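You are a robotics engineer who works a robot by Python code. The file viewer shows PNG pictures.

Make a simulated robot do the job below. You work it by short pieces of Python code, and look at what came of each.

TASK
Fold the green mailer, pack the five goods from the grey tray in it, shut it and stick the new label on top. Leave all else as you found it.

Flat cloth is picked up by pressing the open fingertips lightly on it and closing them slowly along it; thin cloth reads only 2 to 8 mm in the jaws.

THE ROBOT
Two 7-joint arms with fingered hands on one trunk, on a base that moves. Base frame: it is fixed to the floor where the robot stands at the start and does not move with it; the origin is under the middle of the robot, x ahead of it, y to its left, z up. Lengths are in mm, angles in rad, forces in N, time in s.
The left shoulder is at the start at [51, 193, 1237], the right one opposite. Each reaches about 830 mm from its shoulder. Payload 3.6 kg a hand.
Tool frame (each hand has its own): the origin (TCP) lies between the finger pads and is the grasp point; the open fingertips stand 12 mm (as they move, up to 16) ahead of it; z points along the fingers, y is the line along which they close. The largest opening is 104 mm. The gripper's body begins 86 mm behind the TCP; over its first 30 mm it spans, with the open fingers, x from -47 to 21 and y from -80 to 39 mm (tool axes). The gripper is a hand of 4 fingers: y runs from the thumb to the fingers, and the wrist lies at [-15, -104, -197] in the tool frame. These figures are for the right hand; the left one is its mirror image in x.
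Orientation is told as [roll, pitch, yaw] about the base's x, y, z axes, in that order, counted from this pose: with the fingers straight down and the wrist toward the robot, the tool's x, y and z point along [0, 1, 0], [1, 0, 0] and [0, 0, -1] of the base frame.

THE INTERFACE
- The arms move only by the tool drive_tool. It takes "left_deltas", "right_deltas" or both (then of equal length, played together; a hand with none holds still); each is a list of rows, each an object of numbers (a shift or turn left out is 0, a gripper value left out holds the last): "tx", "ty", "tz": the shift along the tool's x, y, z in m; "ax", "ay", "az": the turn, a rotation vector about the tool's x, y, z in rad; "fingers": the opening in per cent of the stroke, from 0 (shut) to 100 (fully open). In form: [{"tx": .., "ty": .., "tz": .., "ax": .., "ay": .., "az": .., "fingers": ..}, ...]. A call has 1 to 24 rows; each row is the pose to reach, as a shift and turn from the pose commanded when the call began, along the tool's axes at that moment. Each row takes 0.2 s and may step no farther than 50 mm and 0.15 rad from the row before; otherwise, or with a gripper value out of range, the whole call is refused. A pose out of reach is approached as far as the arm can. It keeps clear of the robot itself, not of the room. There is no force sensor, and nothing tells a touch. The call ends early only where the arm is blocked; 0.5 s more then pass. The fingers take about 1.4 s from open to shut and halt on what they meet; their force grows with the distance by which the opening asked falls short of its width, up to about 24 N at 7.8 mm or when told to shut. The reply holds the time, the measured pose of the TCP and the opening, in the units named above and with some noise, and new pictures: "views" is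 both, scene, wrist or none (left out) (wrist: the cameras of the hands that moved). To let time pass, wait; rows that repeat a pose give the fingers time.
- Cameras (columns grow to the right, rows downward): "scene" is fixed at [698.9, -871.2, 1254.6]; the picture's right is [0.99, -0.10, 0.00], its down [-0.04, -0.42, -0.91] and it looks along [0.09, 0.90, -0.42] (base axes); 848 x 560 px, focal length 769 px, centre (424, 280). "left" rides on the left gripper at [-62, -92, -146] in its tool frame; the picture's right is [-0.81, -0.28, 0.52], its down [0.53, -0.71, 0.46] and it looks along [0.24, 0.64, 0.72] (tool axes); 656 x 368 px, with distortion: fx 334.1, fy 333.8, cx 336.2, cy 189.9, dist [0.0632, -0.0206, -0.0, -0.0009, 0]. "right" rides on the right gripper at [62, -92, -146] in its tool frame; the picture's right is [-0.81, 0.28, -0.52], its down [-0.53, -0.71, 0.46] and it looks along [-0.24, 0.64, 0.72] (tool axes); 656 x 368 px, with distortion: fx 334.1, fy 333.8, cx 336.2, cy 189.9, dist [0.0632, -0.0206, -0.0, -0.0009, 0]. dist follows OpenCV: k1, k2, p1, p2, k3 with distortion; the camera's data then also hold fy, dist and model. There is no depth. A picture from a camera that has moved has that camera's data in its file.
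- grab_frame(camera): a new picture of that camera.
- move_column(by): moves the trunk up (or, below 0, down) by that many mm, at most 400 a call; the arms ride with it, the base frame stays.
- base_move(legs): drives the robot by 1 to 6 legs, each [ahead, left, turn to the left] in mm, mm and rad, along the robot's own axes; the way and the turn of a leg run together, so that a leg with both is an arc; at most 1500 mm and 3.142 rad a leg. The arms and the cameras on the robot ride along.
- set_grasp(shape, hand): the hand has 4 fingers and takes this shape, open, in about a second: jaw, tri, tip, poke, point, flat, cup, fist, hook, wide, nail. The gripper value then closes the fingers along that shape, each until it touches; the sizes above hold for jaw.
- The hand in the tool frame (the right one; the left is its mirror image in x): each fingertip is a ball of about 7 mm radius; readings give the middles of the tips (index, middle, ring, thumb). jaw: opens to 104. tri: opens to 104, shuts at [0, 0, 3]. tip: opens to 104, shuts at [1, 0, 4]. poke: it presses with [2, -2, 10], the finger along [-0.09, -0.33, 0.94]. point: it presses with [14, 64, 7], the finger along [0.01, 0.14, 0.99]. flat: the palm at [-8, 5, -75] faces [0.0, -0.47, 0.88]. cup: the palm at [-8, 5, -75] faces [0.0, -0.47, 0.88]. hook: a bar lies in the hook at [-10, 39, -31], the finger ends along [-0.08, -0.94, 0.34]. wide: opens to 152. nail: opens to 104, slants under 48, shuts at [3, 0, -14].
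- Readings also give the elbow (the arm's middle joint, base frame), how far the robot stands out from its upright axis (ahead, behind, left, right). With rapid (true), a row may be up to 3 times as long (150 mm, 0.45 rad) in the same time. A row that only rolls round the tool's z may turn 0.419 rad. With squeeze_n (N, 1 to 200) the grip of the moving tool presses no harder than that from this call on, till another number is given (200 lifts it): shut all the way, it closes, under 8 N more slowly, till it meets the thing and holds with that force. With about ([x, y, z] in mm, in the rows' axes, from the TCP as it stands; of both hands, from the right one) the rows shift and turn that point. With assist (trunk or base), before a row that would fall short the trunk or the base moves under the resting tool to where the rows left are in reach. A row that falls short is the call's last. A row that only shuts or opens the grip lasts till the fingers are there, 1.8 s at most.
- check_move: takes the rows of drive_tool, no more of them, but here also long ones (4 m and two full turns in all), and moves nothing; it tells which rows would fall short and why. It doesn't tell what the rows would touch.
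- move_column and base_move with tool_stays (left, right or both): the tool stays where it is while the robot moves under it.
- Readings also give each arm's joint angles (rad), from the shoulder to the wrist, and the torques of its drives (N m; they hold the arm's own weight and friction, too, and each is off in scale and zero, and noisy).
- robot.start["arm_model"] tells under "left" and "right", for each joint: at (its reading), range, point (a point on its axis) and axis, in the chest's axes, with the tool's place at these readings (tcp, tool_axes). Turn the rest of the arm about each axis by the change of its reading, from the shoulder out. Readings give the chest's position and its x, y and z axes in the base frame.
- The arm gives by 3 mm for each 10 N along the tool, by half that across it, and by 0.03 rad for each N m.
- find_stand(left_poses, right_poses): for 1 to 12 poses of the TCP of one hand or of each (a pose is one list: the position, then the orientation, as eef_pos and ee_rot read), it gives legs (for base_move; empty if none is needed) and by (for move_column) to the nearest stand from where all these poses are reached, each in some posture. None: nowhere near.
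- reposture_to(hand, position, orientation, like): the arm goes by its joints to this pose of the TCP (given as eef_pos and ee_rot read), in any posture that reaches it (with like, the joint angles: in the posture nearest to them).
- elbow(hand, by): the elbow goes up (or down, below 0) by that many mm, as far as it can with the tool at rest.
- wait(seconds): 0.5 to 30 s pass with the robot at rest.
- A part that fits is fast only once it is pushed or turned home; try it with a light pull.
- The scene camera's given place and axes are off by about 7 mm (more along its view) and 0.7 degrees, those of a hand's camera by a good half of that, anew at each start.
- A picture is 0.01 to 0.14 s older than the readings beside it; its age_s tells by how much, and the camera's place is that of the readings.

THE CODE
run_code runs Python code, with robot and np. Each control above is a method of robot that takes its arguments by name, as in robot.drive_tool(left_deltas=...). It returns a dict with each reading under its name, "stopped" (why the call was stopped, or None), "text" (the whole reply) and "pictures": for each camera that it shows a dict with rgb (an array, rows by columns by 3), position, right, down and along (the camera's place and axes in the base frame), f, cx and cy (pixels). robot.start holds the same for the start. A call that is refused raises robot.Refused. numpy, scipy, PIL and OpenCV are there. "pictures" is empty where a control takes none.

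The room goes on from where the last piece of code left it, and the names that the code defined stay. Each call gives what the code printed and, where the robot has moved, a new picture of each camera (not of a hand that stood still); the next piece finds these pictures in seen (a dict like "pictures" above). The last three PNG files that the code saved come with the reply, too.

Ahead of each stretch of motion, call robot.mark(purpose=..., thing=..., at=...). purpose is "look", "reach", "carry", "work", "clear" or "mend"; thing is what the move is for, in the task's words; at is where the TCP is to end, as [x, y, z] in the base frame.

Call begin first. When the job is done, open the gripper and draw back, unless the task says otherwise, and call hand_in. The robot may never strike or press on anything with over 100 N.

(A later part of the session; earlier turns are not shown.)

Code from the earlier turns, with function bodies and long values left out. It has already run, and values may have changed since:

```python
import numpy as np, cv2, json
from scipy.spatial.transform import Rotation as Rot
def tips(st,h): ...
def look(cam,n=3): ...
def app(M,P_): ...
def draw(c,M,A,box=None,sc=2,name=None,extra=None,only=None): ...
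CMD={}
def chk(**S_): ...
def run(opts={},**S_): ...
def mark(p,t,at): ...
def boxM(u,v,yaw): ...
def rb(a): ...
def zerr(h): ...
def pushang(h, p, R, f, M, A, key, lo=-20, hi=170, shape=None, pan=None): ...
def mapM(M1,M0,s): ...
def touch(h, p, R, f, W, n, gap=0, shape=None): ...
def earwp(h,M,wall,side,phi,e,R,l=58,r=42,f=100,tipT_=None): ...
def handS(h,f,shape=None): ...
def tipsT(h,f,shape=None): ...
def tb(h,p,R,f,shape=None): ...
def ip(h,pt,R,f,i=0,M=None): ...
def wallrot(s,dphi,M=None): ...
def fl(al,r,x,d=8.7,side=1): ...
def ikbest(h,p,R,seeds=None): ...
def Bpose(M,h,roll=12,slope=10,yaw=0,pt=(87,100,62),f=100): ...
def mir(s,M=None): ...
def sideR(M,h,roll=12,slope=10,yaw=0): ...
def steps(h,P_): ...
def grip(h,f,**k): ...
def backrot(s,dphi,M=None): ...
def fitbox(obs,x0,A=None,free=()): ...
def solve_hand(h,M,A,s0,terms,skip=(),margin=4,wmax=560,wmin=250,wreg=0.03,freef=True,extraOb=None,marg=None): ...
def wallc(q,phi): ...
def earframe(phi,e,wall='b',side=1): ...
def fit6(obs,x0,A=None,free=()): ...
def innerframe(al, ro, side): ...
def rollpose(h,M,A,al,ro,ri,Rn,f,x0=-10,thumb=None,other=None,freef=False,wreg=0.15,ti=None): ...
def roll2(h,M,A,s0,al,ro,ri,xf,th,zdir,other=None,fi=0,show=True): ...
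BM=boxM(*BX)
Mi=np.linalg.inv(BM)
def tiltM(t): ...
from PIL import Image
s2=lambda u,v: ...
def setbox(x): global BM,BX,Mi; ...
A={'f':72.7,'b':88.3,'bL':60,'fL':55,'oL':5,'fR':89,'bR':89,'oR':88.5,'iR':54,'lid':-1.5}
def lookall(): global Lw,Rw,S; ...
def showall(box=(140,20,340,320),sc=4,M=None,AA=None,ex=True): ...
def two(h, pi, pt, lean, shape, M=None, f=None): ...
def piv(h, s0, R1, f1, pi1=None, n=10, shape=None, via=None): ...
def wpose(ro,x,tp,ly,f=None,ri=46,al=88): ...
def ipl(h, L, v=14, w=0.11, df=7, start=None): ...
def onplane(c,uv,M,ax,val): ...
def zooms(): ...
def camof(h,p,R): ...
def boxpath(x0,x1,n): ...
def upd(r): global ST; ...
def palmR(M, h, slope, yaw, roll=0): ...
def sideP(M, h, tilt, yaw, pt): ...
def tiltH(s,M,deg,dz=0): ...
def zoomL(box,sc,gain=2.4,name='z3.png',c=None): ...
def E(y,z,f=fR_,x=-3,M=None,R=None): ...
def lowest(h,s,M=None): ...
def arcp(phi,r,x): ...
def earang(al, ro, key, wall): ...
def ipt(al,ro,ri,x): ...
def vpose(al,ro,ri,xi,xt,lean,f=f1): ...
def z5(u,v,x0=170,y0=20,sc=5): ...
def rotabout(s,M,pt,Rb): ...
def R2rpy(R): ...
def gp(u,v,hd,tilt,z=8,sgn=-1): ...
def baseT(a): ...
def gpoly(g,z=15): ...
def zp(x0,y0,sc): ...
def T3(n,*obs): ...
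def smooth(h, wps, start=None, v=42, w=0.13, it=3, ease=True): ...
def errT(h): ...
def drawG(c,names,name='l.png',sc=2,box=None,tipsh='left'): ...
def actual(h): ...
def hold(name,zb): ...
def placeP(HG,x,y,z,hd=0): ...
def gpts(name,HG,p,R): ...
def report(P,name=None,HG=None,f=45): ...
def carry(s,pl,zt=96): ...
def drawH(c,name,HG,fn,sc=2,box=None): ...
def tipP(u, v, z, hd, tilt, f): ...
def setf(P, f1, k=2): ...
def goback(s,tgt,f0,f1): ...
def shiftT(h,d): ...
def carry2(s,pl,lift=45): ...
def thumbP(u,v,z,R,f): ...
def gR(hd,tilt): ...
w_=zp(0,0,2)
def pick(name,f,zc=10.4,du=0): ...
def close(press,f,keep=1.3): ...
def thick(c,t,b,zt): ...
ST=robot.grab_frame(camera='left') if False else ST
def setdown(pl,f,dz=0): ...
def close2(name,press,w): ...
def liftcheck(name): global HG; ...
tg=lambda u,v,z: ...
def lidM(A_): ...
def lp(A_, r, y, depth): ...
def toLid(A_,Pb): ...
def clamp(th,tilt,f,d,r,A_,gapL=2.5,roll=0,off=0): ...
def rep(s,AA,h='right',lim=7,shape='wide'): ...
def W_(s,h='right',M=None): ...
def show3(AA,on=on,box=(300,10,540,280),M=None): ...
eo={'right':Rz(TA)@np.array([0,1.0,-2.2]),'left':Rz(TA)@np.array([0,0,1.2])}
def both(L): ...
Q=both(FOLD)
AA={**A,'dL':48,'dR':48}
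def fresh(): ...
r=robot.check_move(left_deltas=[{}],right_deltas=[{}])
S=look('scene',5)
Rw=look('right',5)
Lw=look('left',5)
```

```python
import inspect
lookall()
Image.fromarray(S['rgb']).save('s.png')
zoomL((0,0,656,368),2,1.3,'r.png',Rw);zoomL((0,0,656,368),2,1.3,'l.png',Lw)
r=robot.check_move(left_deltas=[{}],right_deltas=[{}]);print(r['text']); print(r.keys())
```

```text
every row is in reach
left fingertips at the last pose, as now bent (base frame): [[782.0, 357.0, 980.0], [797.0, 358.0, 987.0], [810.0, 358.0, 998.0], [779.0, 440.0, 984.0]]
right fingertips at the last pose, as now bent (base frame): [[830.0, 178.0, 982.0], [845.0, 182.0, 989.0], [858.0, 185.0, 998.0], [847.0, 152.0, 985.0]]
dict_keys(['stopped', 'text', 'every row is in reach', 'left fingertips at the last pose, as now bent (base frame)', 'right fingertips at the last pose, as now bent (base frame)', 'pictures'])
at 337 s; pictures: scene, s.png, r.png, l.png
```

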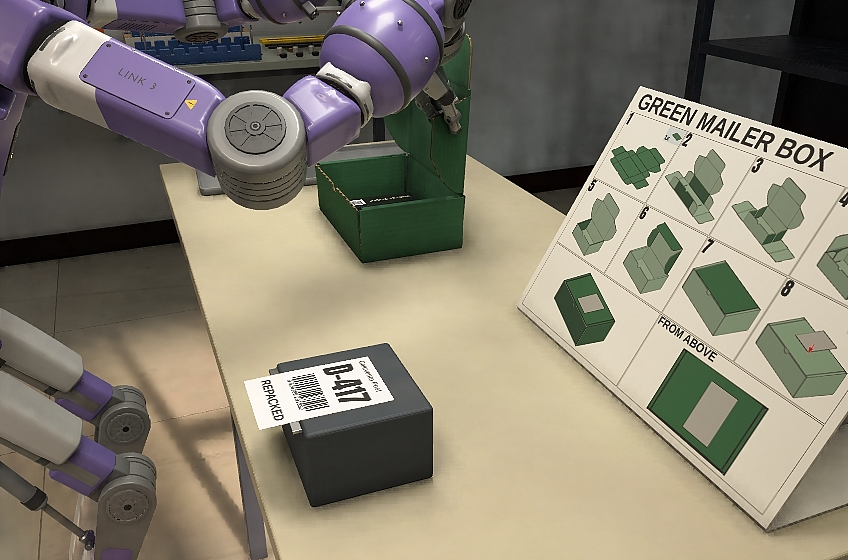

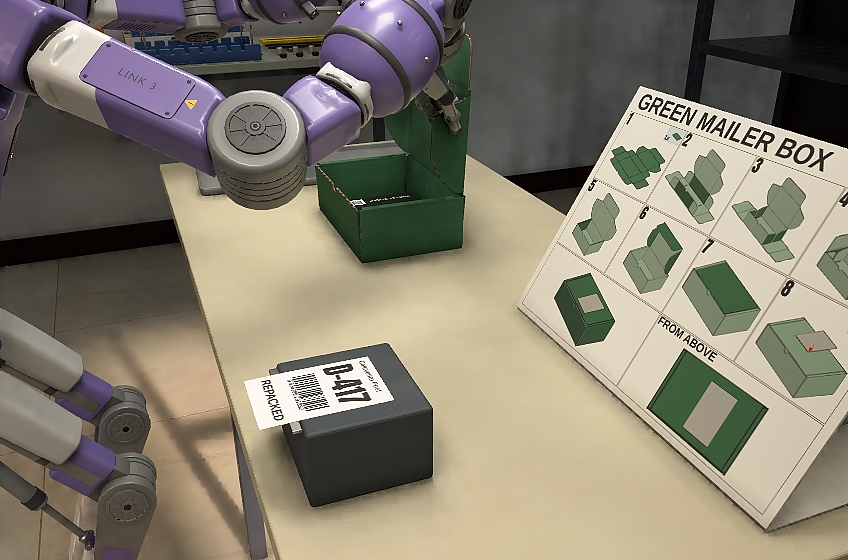

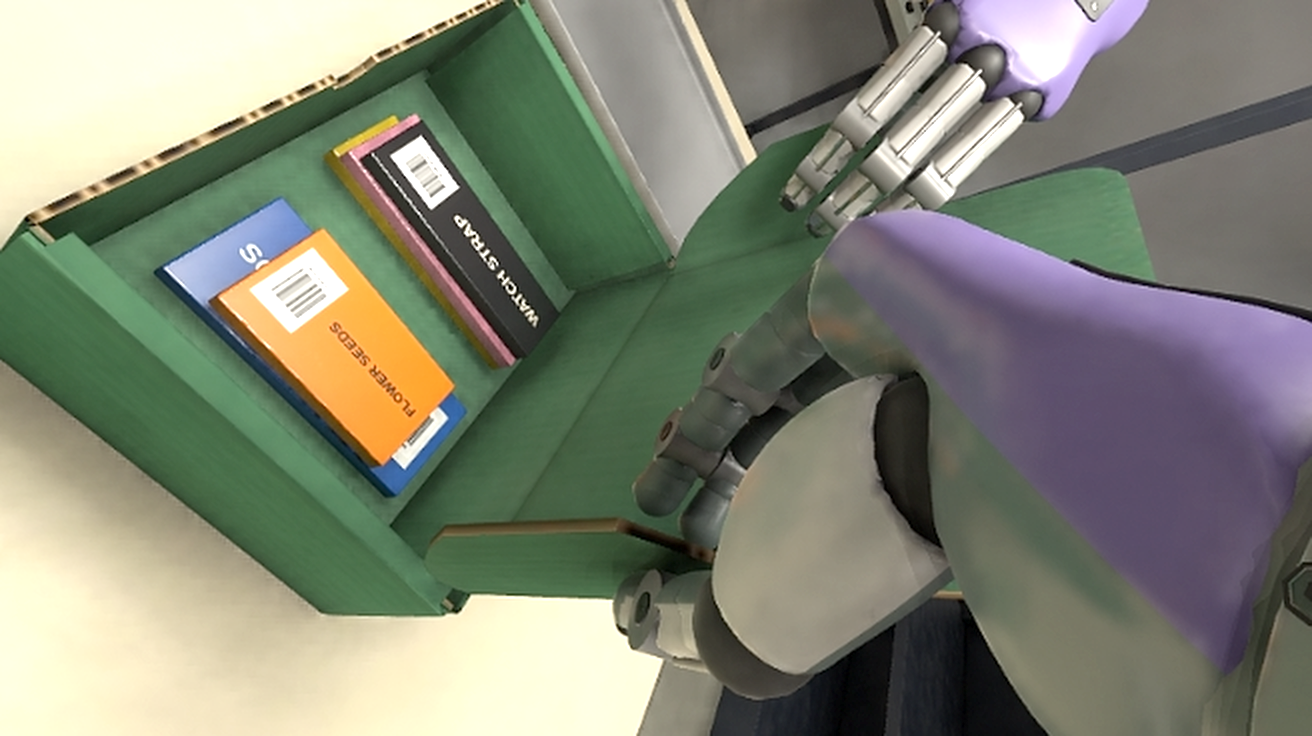

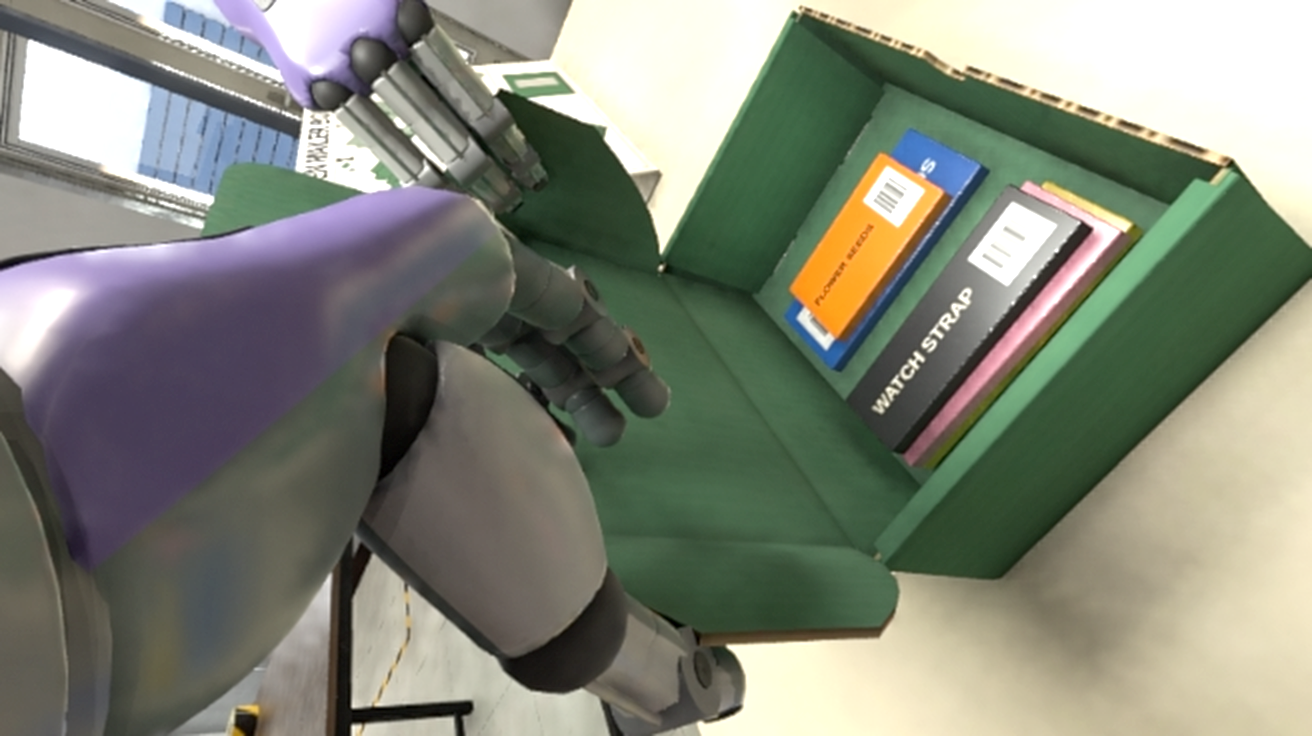

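```python
z=zp(300,20,5)
obs=[(S,z(313,1217),'oR',0),(S,z(812,1138),'oR',1),(S,z(100,947),'oL',0),(S,z(82,718),'f',2),(S,z(296,958),'f',6),(S,z(815,870),'lid',0),(S,z(538,673),'lid',3),(S,z(852,346),'lid',1),(S,z(662,492),'dR',4),(S,z(652,680),'dR',3),
(Rw,w_(322,613),'oR',1),(Rw,w_(622,522),'dR',4),(Rw,w_(440,528),'dR',3),(Rw,w_(672,263),'lid',3),(Rw,w_(30,218),'f',6),(Rw,w_(520,0),'f',2),(Rw,w_(772,143),'dL',3),
(Lw,w_(1000,577),'oL',1),(Lw,w_(662,270),'lid',0),(Lw,w_(498,92),'dR',4),(Lw,w_(592,128),'dR',3),(Lw,w_(880,634),'dL',3),(Lw,w_(1230,162),'f',2),(Lw,w_(800,8),'f',6),(Lw,w_(878,556),'lid',3)]
x=fitbox(obs,[308,27,1.4],{**A,'dL':36,'dR':65},free=('lid','dL','dR'))
A1={**A,'lid':x[3],'dL':x[4],'dR':x[5]};M1=boxM(*x[:3])
tp={'left':np.array([[782.0, 357.0, 980.0], [797.0, 358.0, 987.0], [810.0, 358.0, 998.0], [779.0, 440.0, 984.0]]),'right':np.array([[830.0, 178.0, 982.0], [845.0, 182.0, 989.0], [858.0, 185.0, 998.0], [847.0, 152.0, 985.0]])}
for h in tp: print(h,toLid(A1,app(np.linalg.inv(M1),tp[h])).round(1))
e=np.r_[tp['left'],tp['right']];on_=['f','b','lid','tuck','dL','dR','oL','oR']
draw(S,M1,A1,(300,10,540,280),4,'s.png',only=on_,extra=e);draw(Rw,M1,A1,None,2,'r.png',only=on_,extra=e);draw(Lw,M1,A1,None,2,'l.png',only=on_,extra=e)
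print(ST['text'])
```

```text
[ 3.07e+02  1.92e+01 -2.00e-01] {'lid': -0.7, 'dL': 32.2, 'dR': 68.9} median 1.9 bad [('lid', 1, 4), ('lid', 3, 6), ('f', 6, 9), ('f', 2, 10), ('oL', 1, 4), ('lid', 0, 5), ('lid', 3, 13)]
left [[ 98.4  85.2  38.1]
 [106.6  82.1  24. ]
 [118.6  78.6  12.4]
 [104.  166.   19.1]]
right [[ 100.3 -100.1   40.1]
 [ 108.6 -100.3   25.2]
 [ 118.6 -100.9   12.6]
 [ 104.1 -129.7   30.9]]
time: 336.2
left_eef_pos: [781.2, 394.3, 985.7]
left_ee_rot: [0.425, -0.01, -1.472]
left_finger_gap: 66.2
left_shape: wide
left_fingertips: [[-6.3, 37.2, 4.6], [11.2, 38.5, 3.8], [27.8, 33.7, -0.4], [0.4, -46.4, 2.0]]
left_joint angles: [1.819, 0.632, -1.08, 1.464, 1.684, -1.197, -1.162]
left_joint torques: [15.14, 0.52, 6.71, 1.3, 0.65, 0.76, 0.11]
left_elbow: [444.1, 595.1, 1094.5]
right_eef_pos: [835.9, 170.4, 987.1]
right_ee_rot: [-0.445, 0.009, 1.952]
right_finger_gap: 69.7
right_shape: wide
right_fingertips: [[6.8, 29.9, 4.3], [-11.3, 32.7, 2.6], [-26.8, 36.7, 0.1], [-1.1, -36.1, 5.3]]
right_joint angles: [1.522, 0.639, -0.56, 1.538, 1.447, -1.496, -1.22]
right_joint torques: [12.23, 1.63, 5.64, 6.02, 1.14, 1.15, 0.01]
right_elbow: [611.5, -112.2, 1031.8]
left joints allow a turn about the tool's z of: [2.094, -2.618]
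right joints allow a turn about the tool's z of: [3.316, -2.269]
trunk travel left (down, up): [-385.0, 151.0]
robot x, y, heading: [217.7, 156.6, 0.278]
stands out: [635.0, 263.0, 434.0, 444.0]
chest position: [272.8, 174.4, 1160.2]
chest axes: [[0.8385, 0.2356, -0.4914], [-0.2704, 0.9627, 0.0002], [0.4731, 0.1327, 0.8709]]
at 337 s; pictures: s.png, r.png, l.png
```

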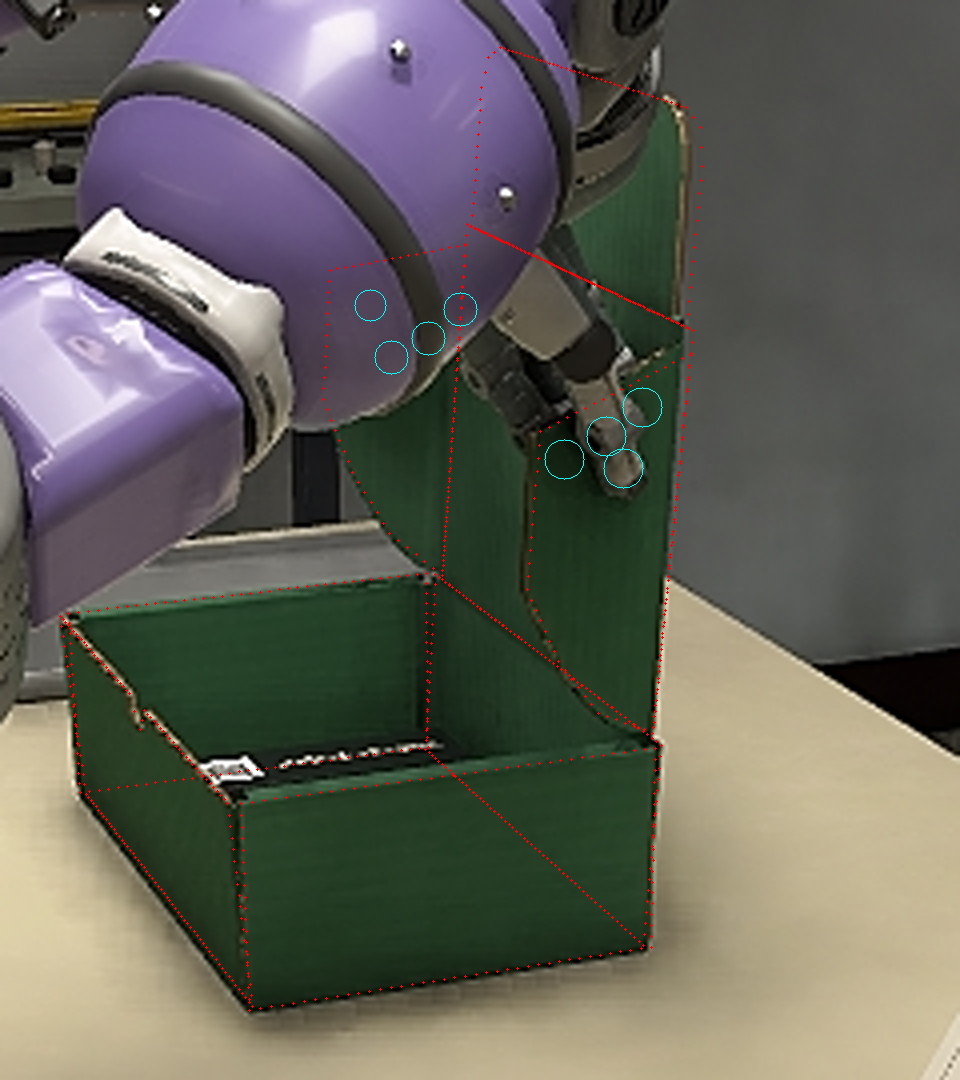

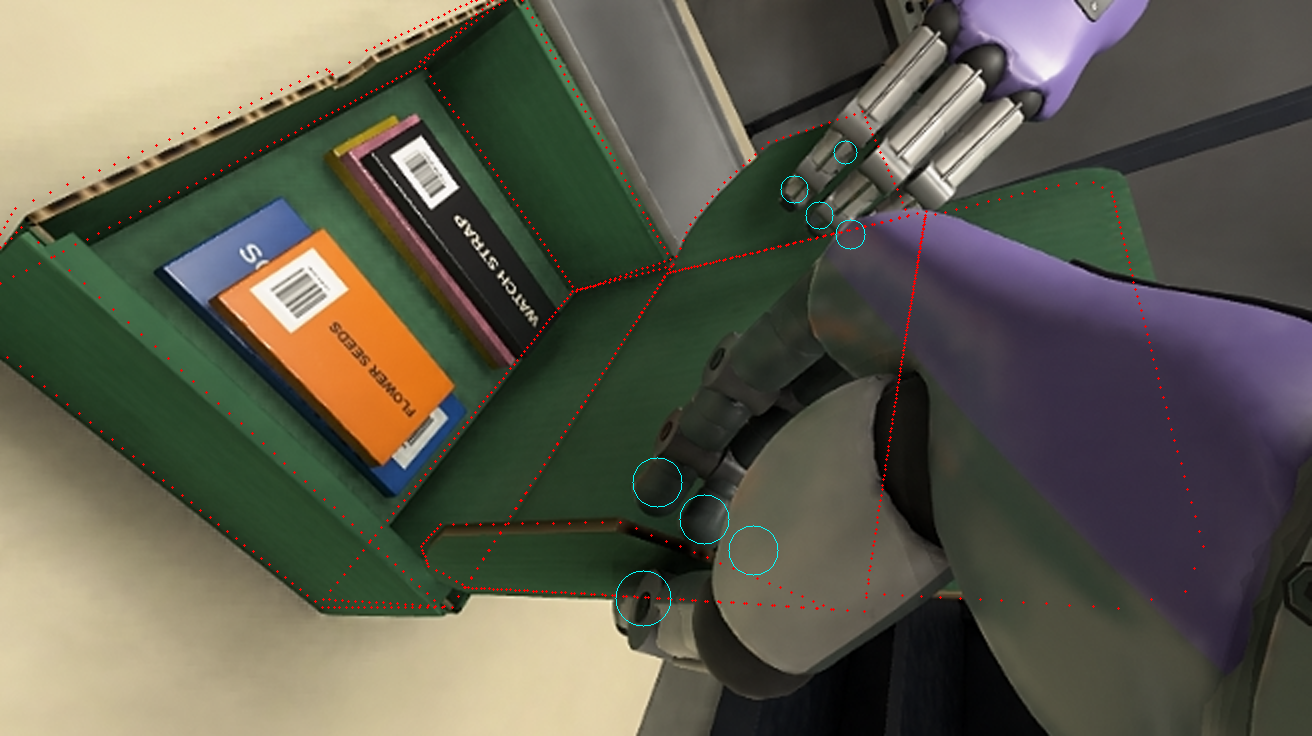

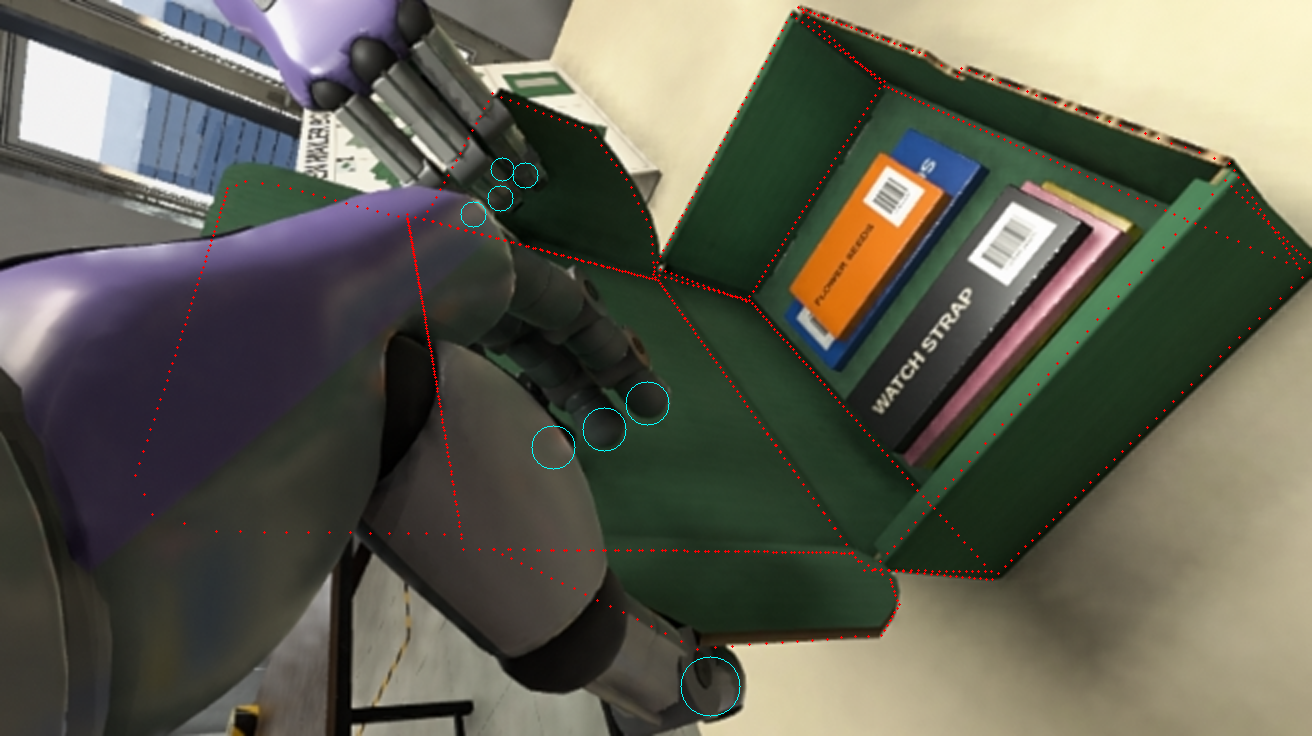

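```python
setbox(x);A={**A,'lid':-0.7}
def flapPose(th,d,r,tilt,f,AA=None):
    # right hand, box frame: TCP in the plane of the flap folded by th, d from its crease
    L=lidM(AA or A);t=np.radians(th);a=np.radians(tilt)
    e=np.array([0,-np.cos(t),np.sin(t)]);n=np.array([0,np.sin(t),np.cos(t)])
    zt=-np.cos(a)*np.array([1.,0,0])-np.sin(a)*e;xt=np.cross(n,zt)
    p=np.array([154+r,-109.5,0])+d*e
    return (app(L,p)[0],L[:3,:3]@np.c_[xt,n,zt],f)
for h in ('left','right'):
    pb=app(Mi,CMD[h][0])[0];print(h,'cmd',toLid(A,pb).round(1),'act',toLid(A,app(Mi,actual(h)[0])[0]).round(1));print((lidM(A)[:3,:3].T@BM[:3,:3].T@CMD[h][1]).round(2))
s=flapPose(98,38,102,29,0);print(s,rep(s,{**A,'dR':98,'dL':98}))
```

```text
left cmd [[106.8 121.   29.6]] act [[104.9 121.3  29.3]]
[[ 0.49 -0.01 -0.87]
 [-0.15 -0.99 -0.07]
 [-0.86  0.16 -0.49]]
right cmd [[ 103.  -107.5   34.8]] act [[ 105.7 -109.    36.8]]
[[-0.49 -0.01 -0.87]
 [-0.1   0.99  0.05]
 [ 0.86  0.11 -0.49]]
(array([  52.29508198, -104.21142216,  182.55037075]), array([[-0.90292016,  0.13870512,  0.40681209],
       [ 0.12172354,  0.99026807, -0.06747246],
       [-0.4122118 , -0.01140364, -0.91101668]]), 0) [[96, -97, 40], [104, -99, 25], [115, -100, 13], [99, -112, 37]] f0 ymax-57 W431 lid:f2_9 5, dR:f1_9 -1
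at 337 s; pictures: none, as the robot has not moved
```

```python
END=flapPose(98,38,103,29,0)
def lerp(a,b,t): return (a[0]+(b[0]-a[0])*t,Rot.from_rotvec(Rot.from_matrix(b[1]@a[1].T).as_rotvec()*t).as_matrix()@a[1],a[2]+(b[2]-a[2])*t)
E=both([END])
PL=[lerp((*CMD['left'],40),E['left'][0],t) for t in np.linspace(0,1,7)[1:]]
PR=[lerp((*CMD['right'],0),E['right'][0],t) for t in np.linspace(0,1,7)[1:]]
for p,R,f in PL:
    T=toLid(A,app(Mi,tipsT('left',f+2,'wide')@R.T+p-eo['left']));th=np.degrees(np.arctan2(T[3,2],T[3,1]-109.5)+np.arcsin(8/np.hypot(T[3,2],T[3,1]-109.5)))
    print(T.round().astype(int).tolist(),round(f),round(th))
chk(left=PL,right=PR)
```

```text
[[99, 85, 38], [107, 83, 23], [118, 81, 11], [103, 153, 26]] 33 40
[[98, 87, 37], [106, 86, 22], [118, 84, 10], [103, 145, 29]] 27 49
[[98, 89, 37], [106, 89, 22], [118, 88, 10], [102, 137, 32]] 20 60
[[97, 91, 38], [106, 92, 23], [117, 91, 10], [102, 130, 34]] 13 71
[[97, 93, 38], [105, 94, 24], [117, 95, 11], [101, 122, 36]] 7 84
[[97, 95, 40], [105, 97, 25], [116, 98, 13], [100, 114, 38]] 0 96
6 rows: every row is in reach
left fingertips at the last pose, as now bent (base frame): [[789.0, 340.0, 978.0], [804.0, 346.0, 985.0], [816.0, 349.0, 995.0], [762.0, 419.0, 983.0]]
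right fingertips at the last pose, as now bent (base frame): [[828.0, 183.0, 979.0], [843.0, 183.0, 987.0], [857.0, 183.0, 996.0], [838.0, 153.0, 983.0]]
at 337 s; pictures: scene
```

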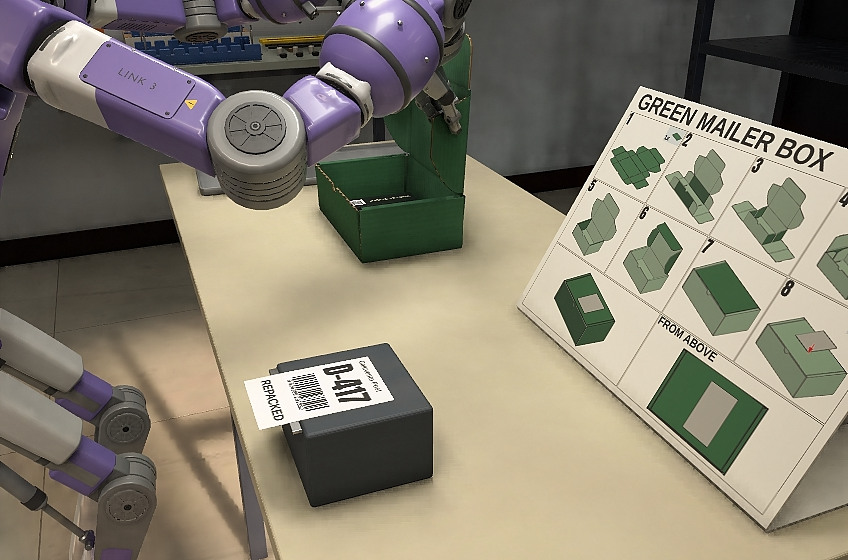

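```python
mark('work','dust flaps of the green mailer',E['left'][0][0])
run(dict(squeeze_n=12),left=PL,right=PR)
def now():
    r=robot.check_move(left_deltas=[{}],right_deltas=[{}])
    return {h:np.array(r[h+' fingertips at the last pose, as now bent (base frame)']) for h in ('left','right')}
def showN(AA,on_=on_,box=(300,10,540,280)):
    tp=now();e=np.r_[tp['left'],tp['right']]
    for h in tp: print(h,toLid(AA,app(Mi,tp[h])).round(1).tolist())
    draw(S,BM,AA,box,4,'s.png',only=on_,extra=e);draw(Rw,BM,AA,None,2,'r.png',only=on_,extra=e);draw(Lw,BM,AA,None,2,'l.png',only=on_,extra=e)
lookall();showN({**A,'dL':98,'dR':98})
```

```text
left err [-0.3 -0.8 -0.3] ang 0.019 gap 59.6 q [ 1.85  0.65 -1.17  1.66  1.41 -1.09 -0.64] elb [ 97. 429. 301.]
right err [-0.6 -1.1  3.8] ang 0.015 gap 1.7 q [ 1.48  0.66 -0.58  1.69  1.27 -1.42 -0.89] elb [  60. -304.  223.]
left [[96.7, 66.9, 35.7], [105.0, 68.7, 20.2], [115.9, 71.5, 8.9], [100.3, 139.6, 39.6]]
right [[99.1, -104.7, 42.2], [104.4, -104.8, 27.1], [117.5, -104.7, 13.5], [102.4, -117.1, 38.7]]
at 339 s; pictures: scene, right, left, s.png, r.png, l.png
```

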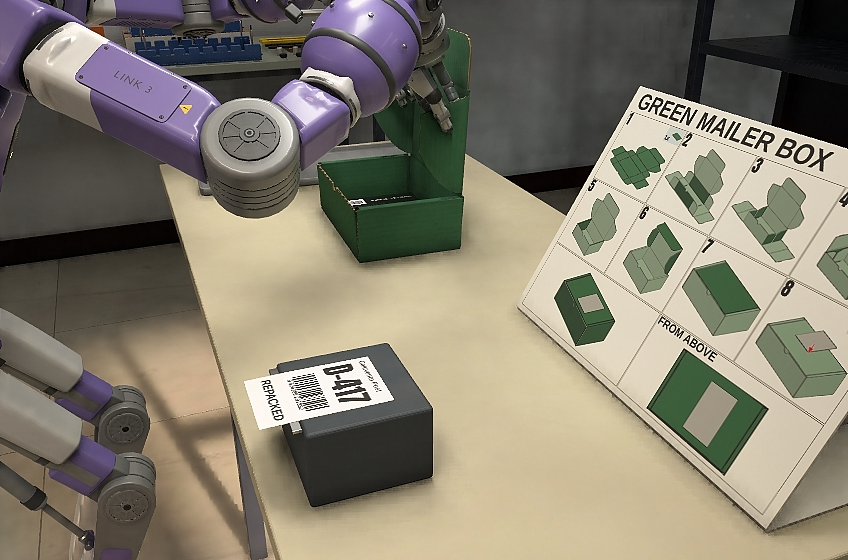

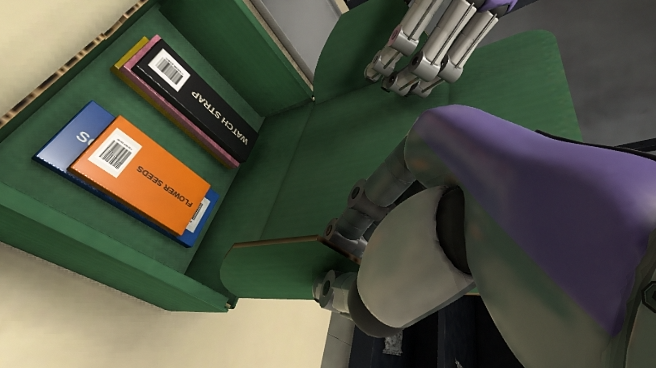

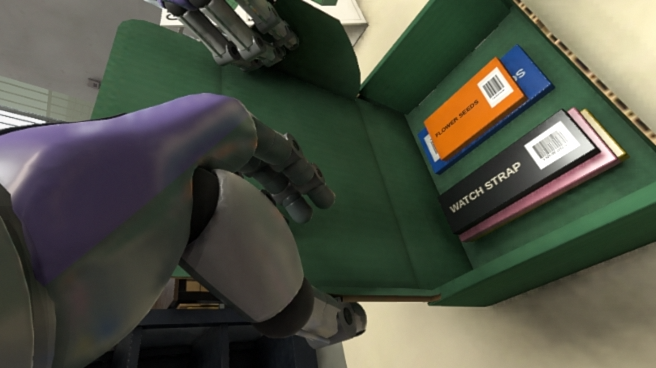

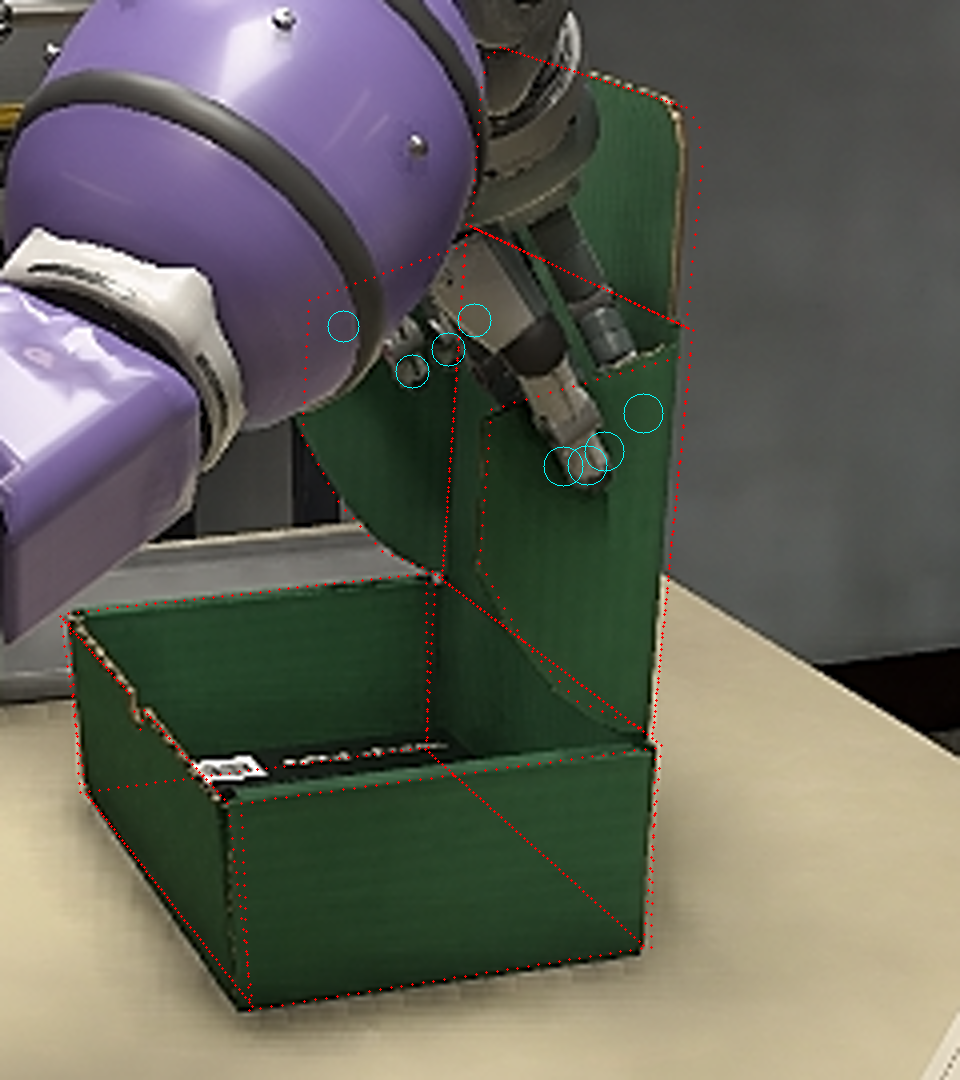

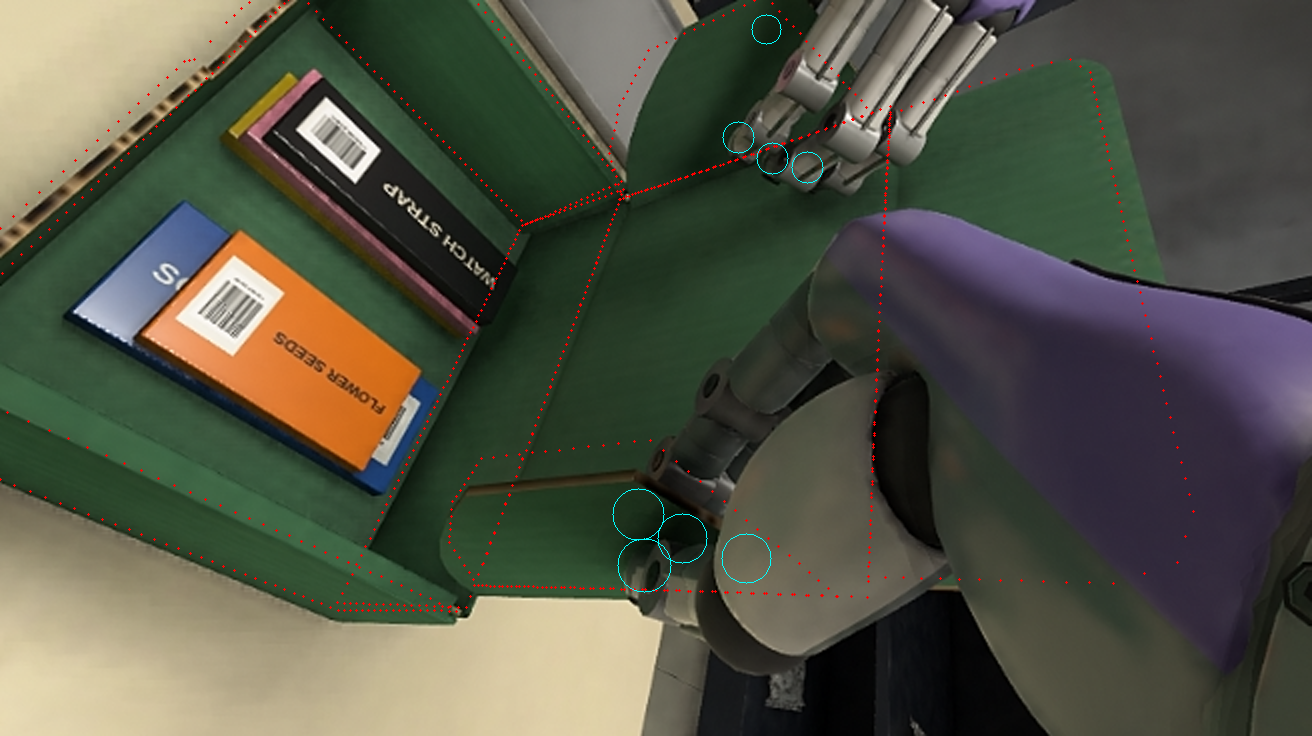

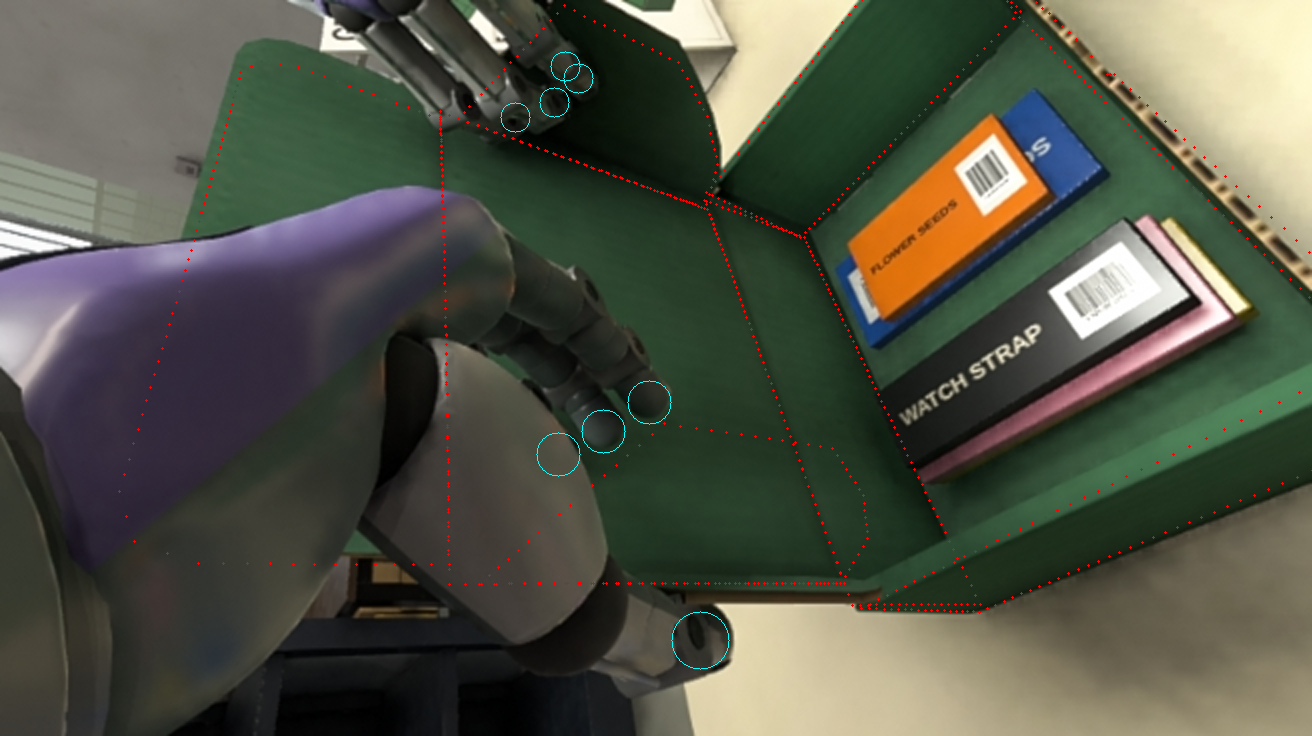

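```python
def lidShift(h,dr,dy,dd,AA=None): return CMD[h][0]+BM[:3,:3]@lidM(AA or A)[:3,:3]@np.array([dr,dy,dd],float)
PL=[(CMD['left'][0]+(lidShift('left',0,-5,3)-CMD['left'][0])*t,CMD['left'][1],0) for t in (.4,.7,1,1,1)]
PR=[(CMD['right'][0]+(lidShift('right',-1,5,0)-CMD['right'][0])*t,CMD['right'][1],0) for t in (.2,.4,.6,.8,1)]
mark('work','dust flaps of the green mailer',PL[-1][0])
run(dict(squeeze_n=200),left=PL,right=PR)
lookall();showN({**A,'dL':98,'dR':98})
```

```text
left err [-0.1  0.  -0.4] ang 0.019 gap 61.3 q [ 1.85  0.65 -1.17  1.67  1.4  -1.09 -0.62] elb [ 97. 429. 300.]
right err [-0.3 -1.6  4.6] ang 0.016 gap 0.0 q [ 1.48  0.65 -0.58  1.7   1.26 -1.42 -0.87] elb [  60. -301.  226.]
left [[96.4, 61.4, 38.2], [104.7, 63.4, 23.8], [116.8, 63.5, 10.2], [100.0, 136.5, 43.6]]
right [[98.1, -99.3, 42.7], [104.3, -101.4, 28.2], [115.4, -102.3, 14.7], [101.5, -112.1, 38.2]]
at 342 s; pictures: scene, right, left, s.png, r.png, l.png
```

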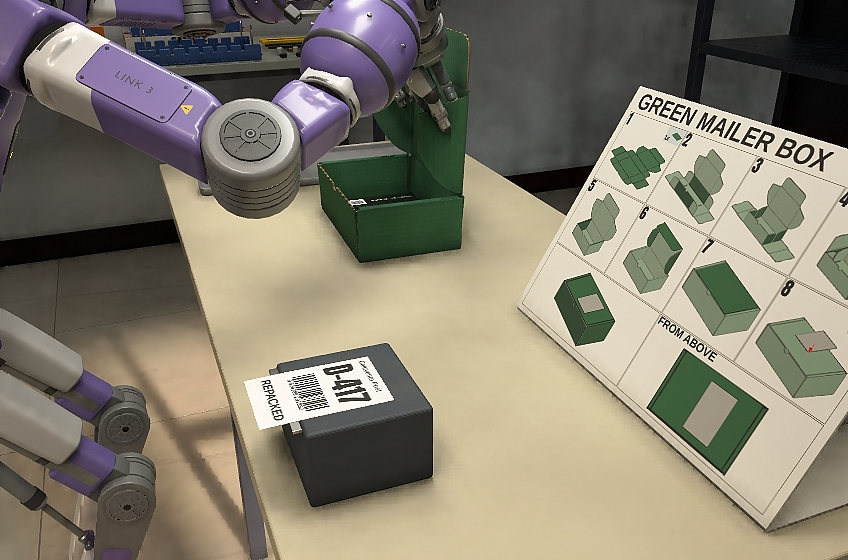

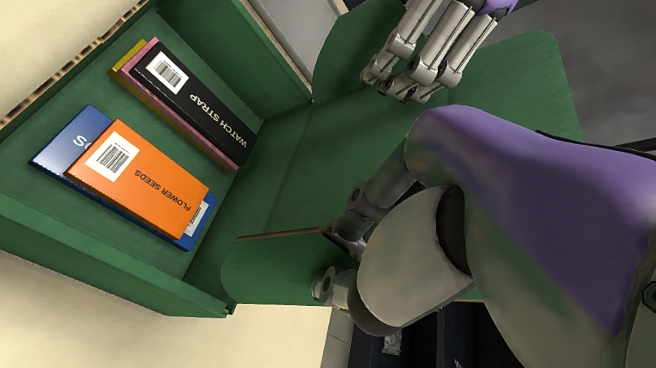

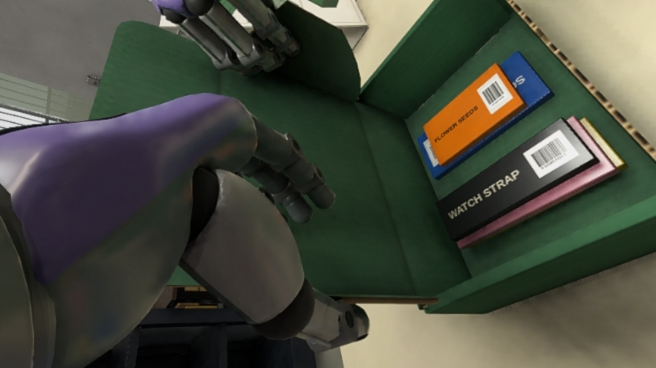

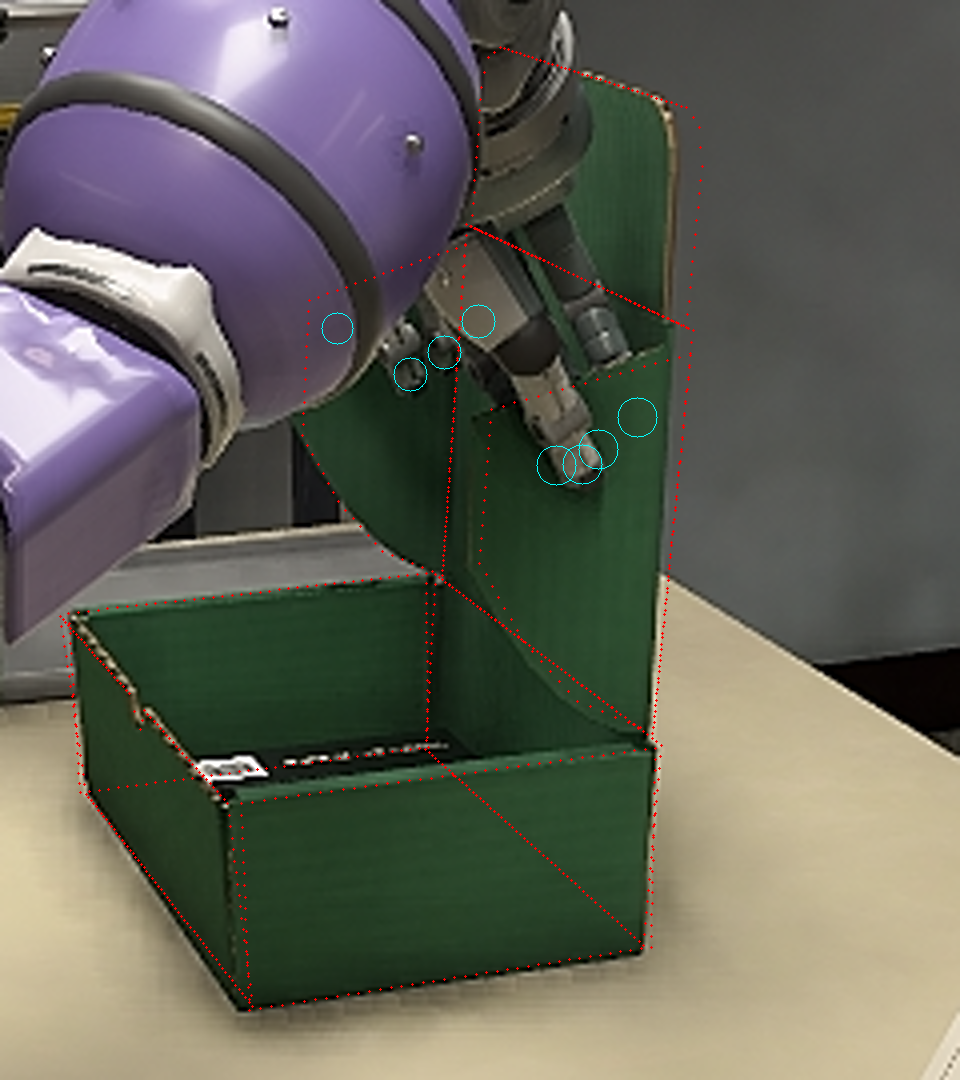

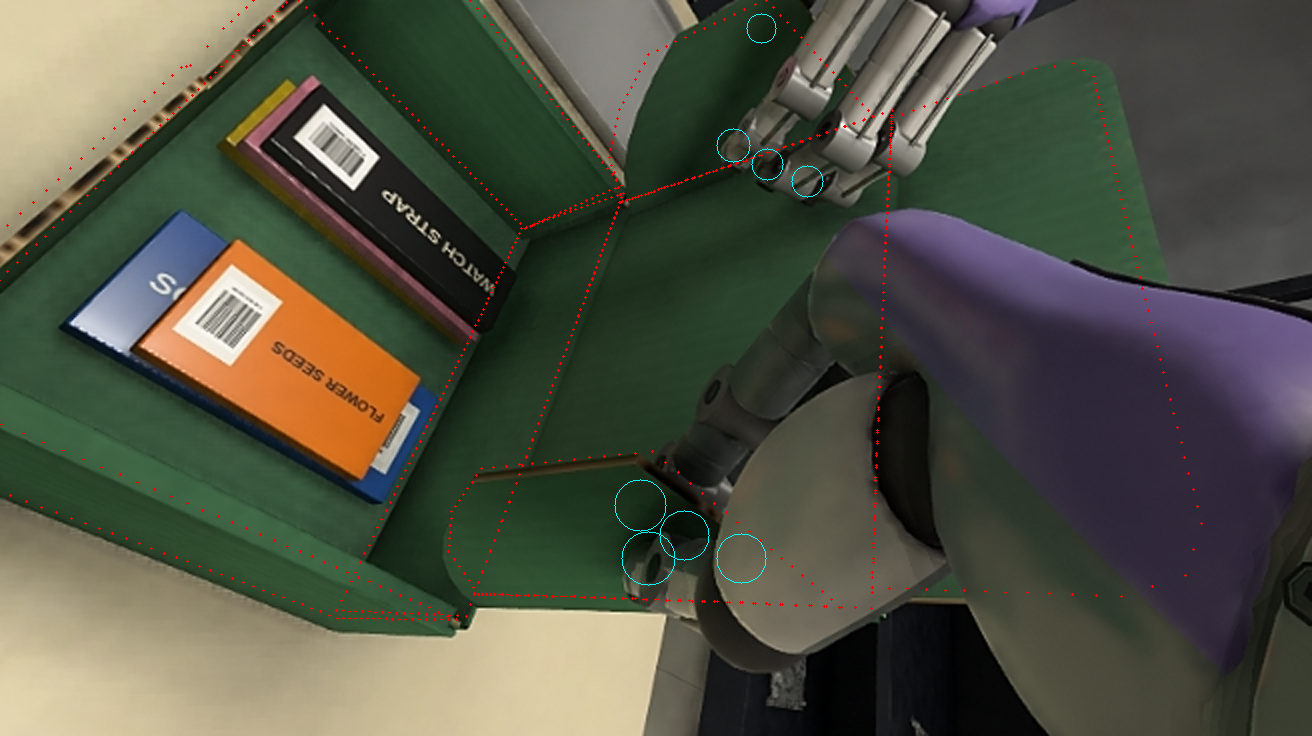

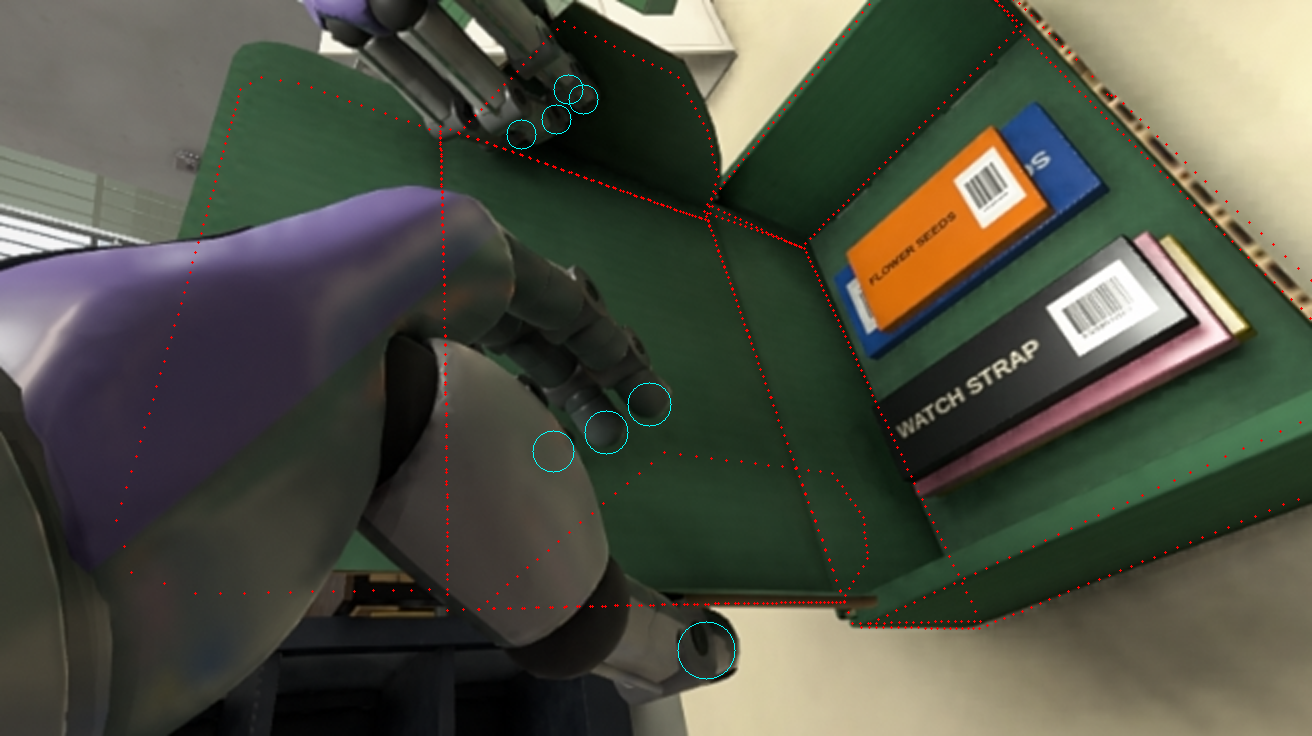

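```python
rax=BM[:3,:3]@lidM(A)[:3,0]
p0,R0l=CMD['left']
def rollL(deg): return Rot.from_rotvec(rax*np.radians(deg)).as_matrix()@R0l
for d in (8,-8): print(d,toLid(A,app(Mi,tipsT('left',40,'wide')@rollL(d).T+p0)).round())
```

```text
8 [[ 98.  62.  34.]
 [106.  66.  19.]
 [118.  69.   7.]
 [102. 136.  50.]]
-8 [[ 98.  62.  44.]
 [106.  62.  29.]
 [118.  61.  17.]
 [102. 138.  40.]]
at 342 s; pictures: none, as the robot has not moved
```

```python
PL=[(p0,rollL(-5),48),(p0,rollL(-8),48),(p0,rollL(-8),36),(p0,rollL(-8),24),(p0,rollL(-7),12),(p0,rollL(-5),0),(p0,rollL(-3),0)]
mark('work','dust flaps of the green mailer',p0)
run({},left=PL)
lookall();showN({**A,'dL':98,'dR':98})
```

```text
left err [0.3 0.5 0.1] ang 0.018 gap 10.4 q [ 1.84  0.64 -1.16  1.65  1.44 -1.1  -0.7 ] elb [ 97. 428. 300.]
left [[98.0, 91.9, 43.4], [106.2, 93.9, 28.9], [115.4, 93.0, 15.3], [102.1, 104.9, 42.2]]
right [[97.2, -99.6, 41.7], [105.5, -102.0, 26.3], [115.5, -102.6, 13.8], [100.4, -111.8, 39.1]]
at 345 s; pictures: scene, left, s.png, r.png, l.png
```

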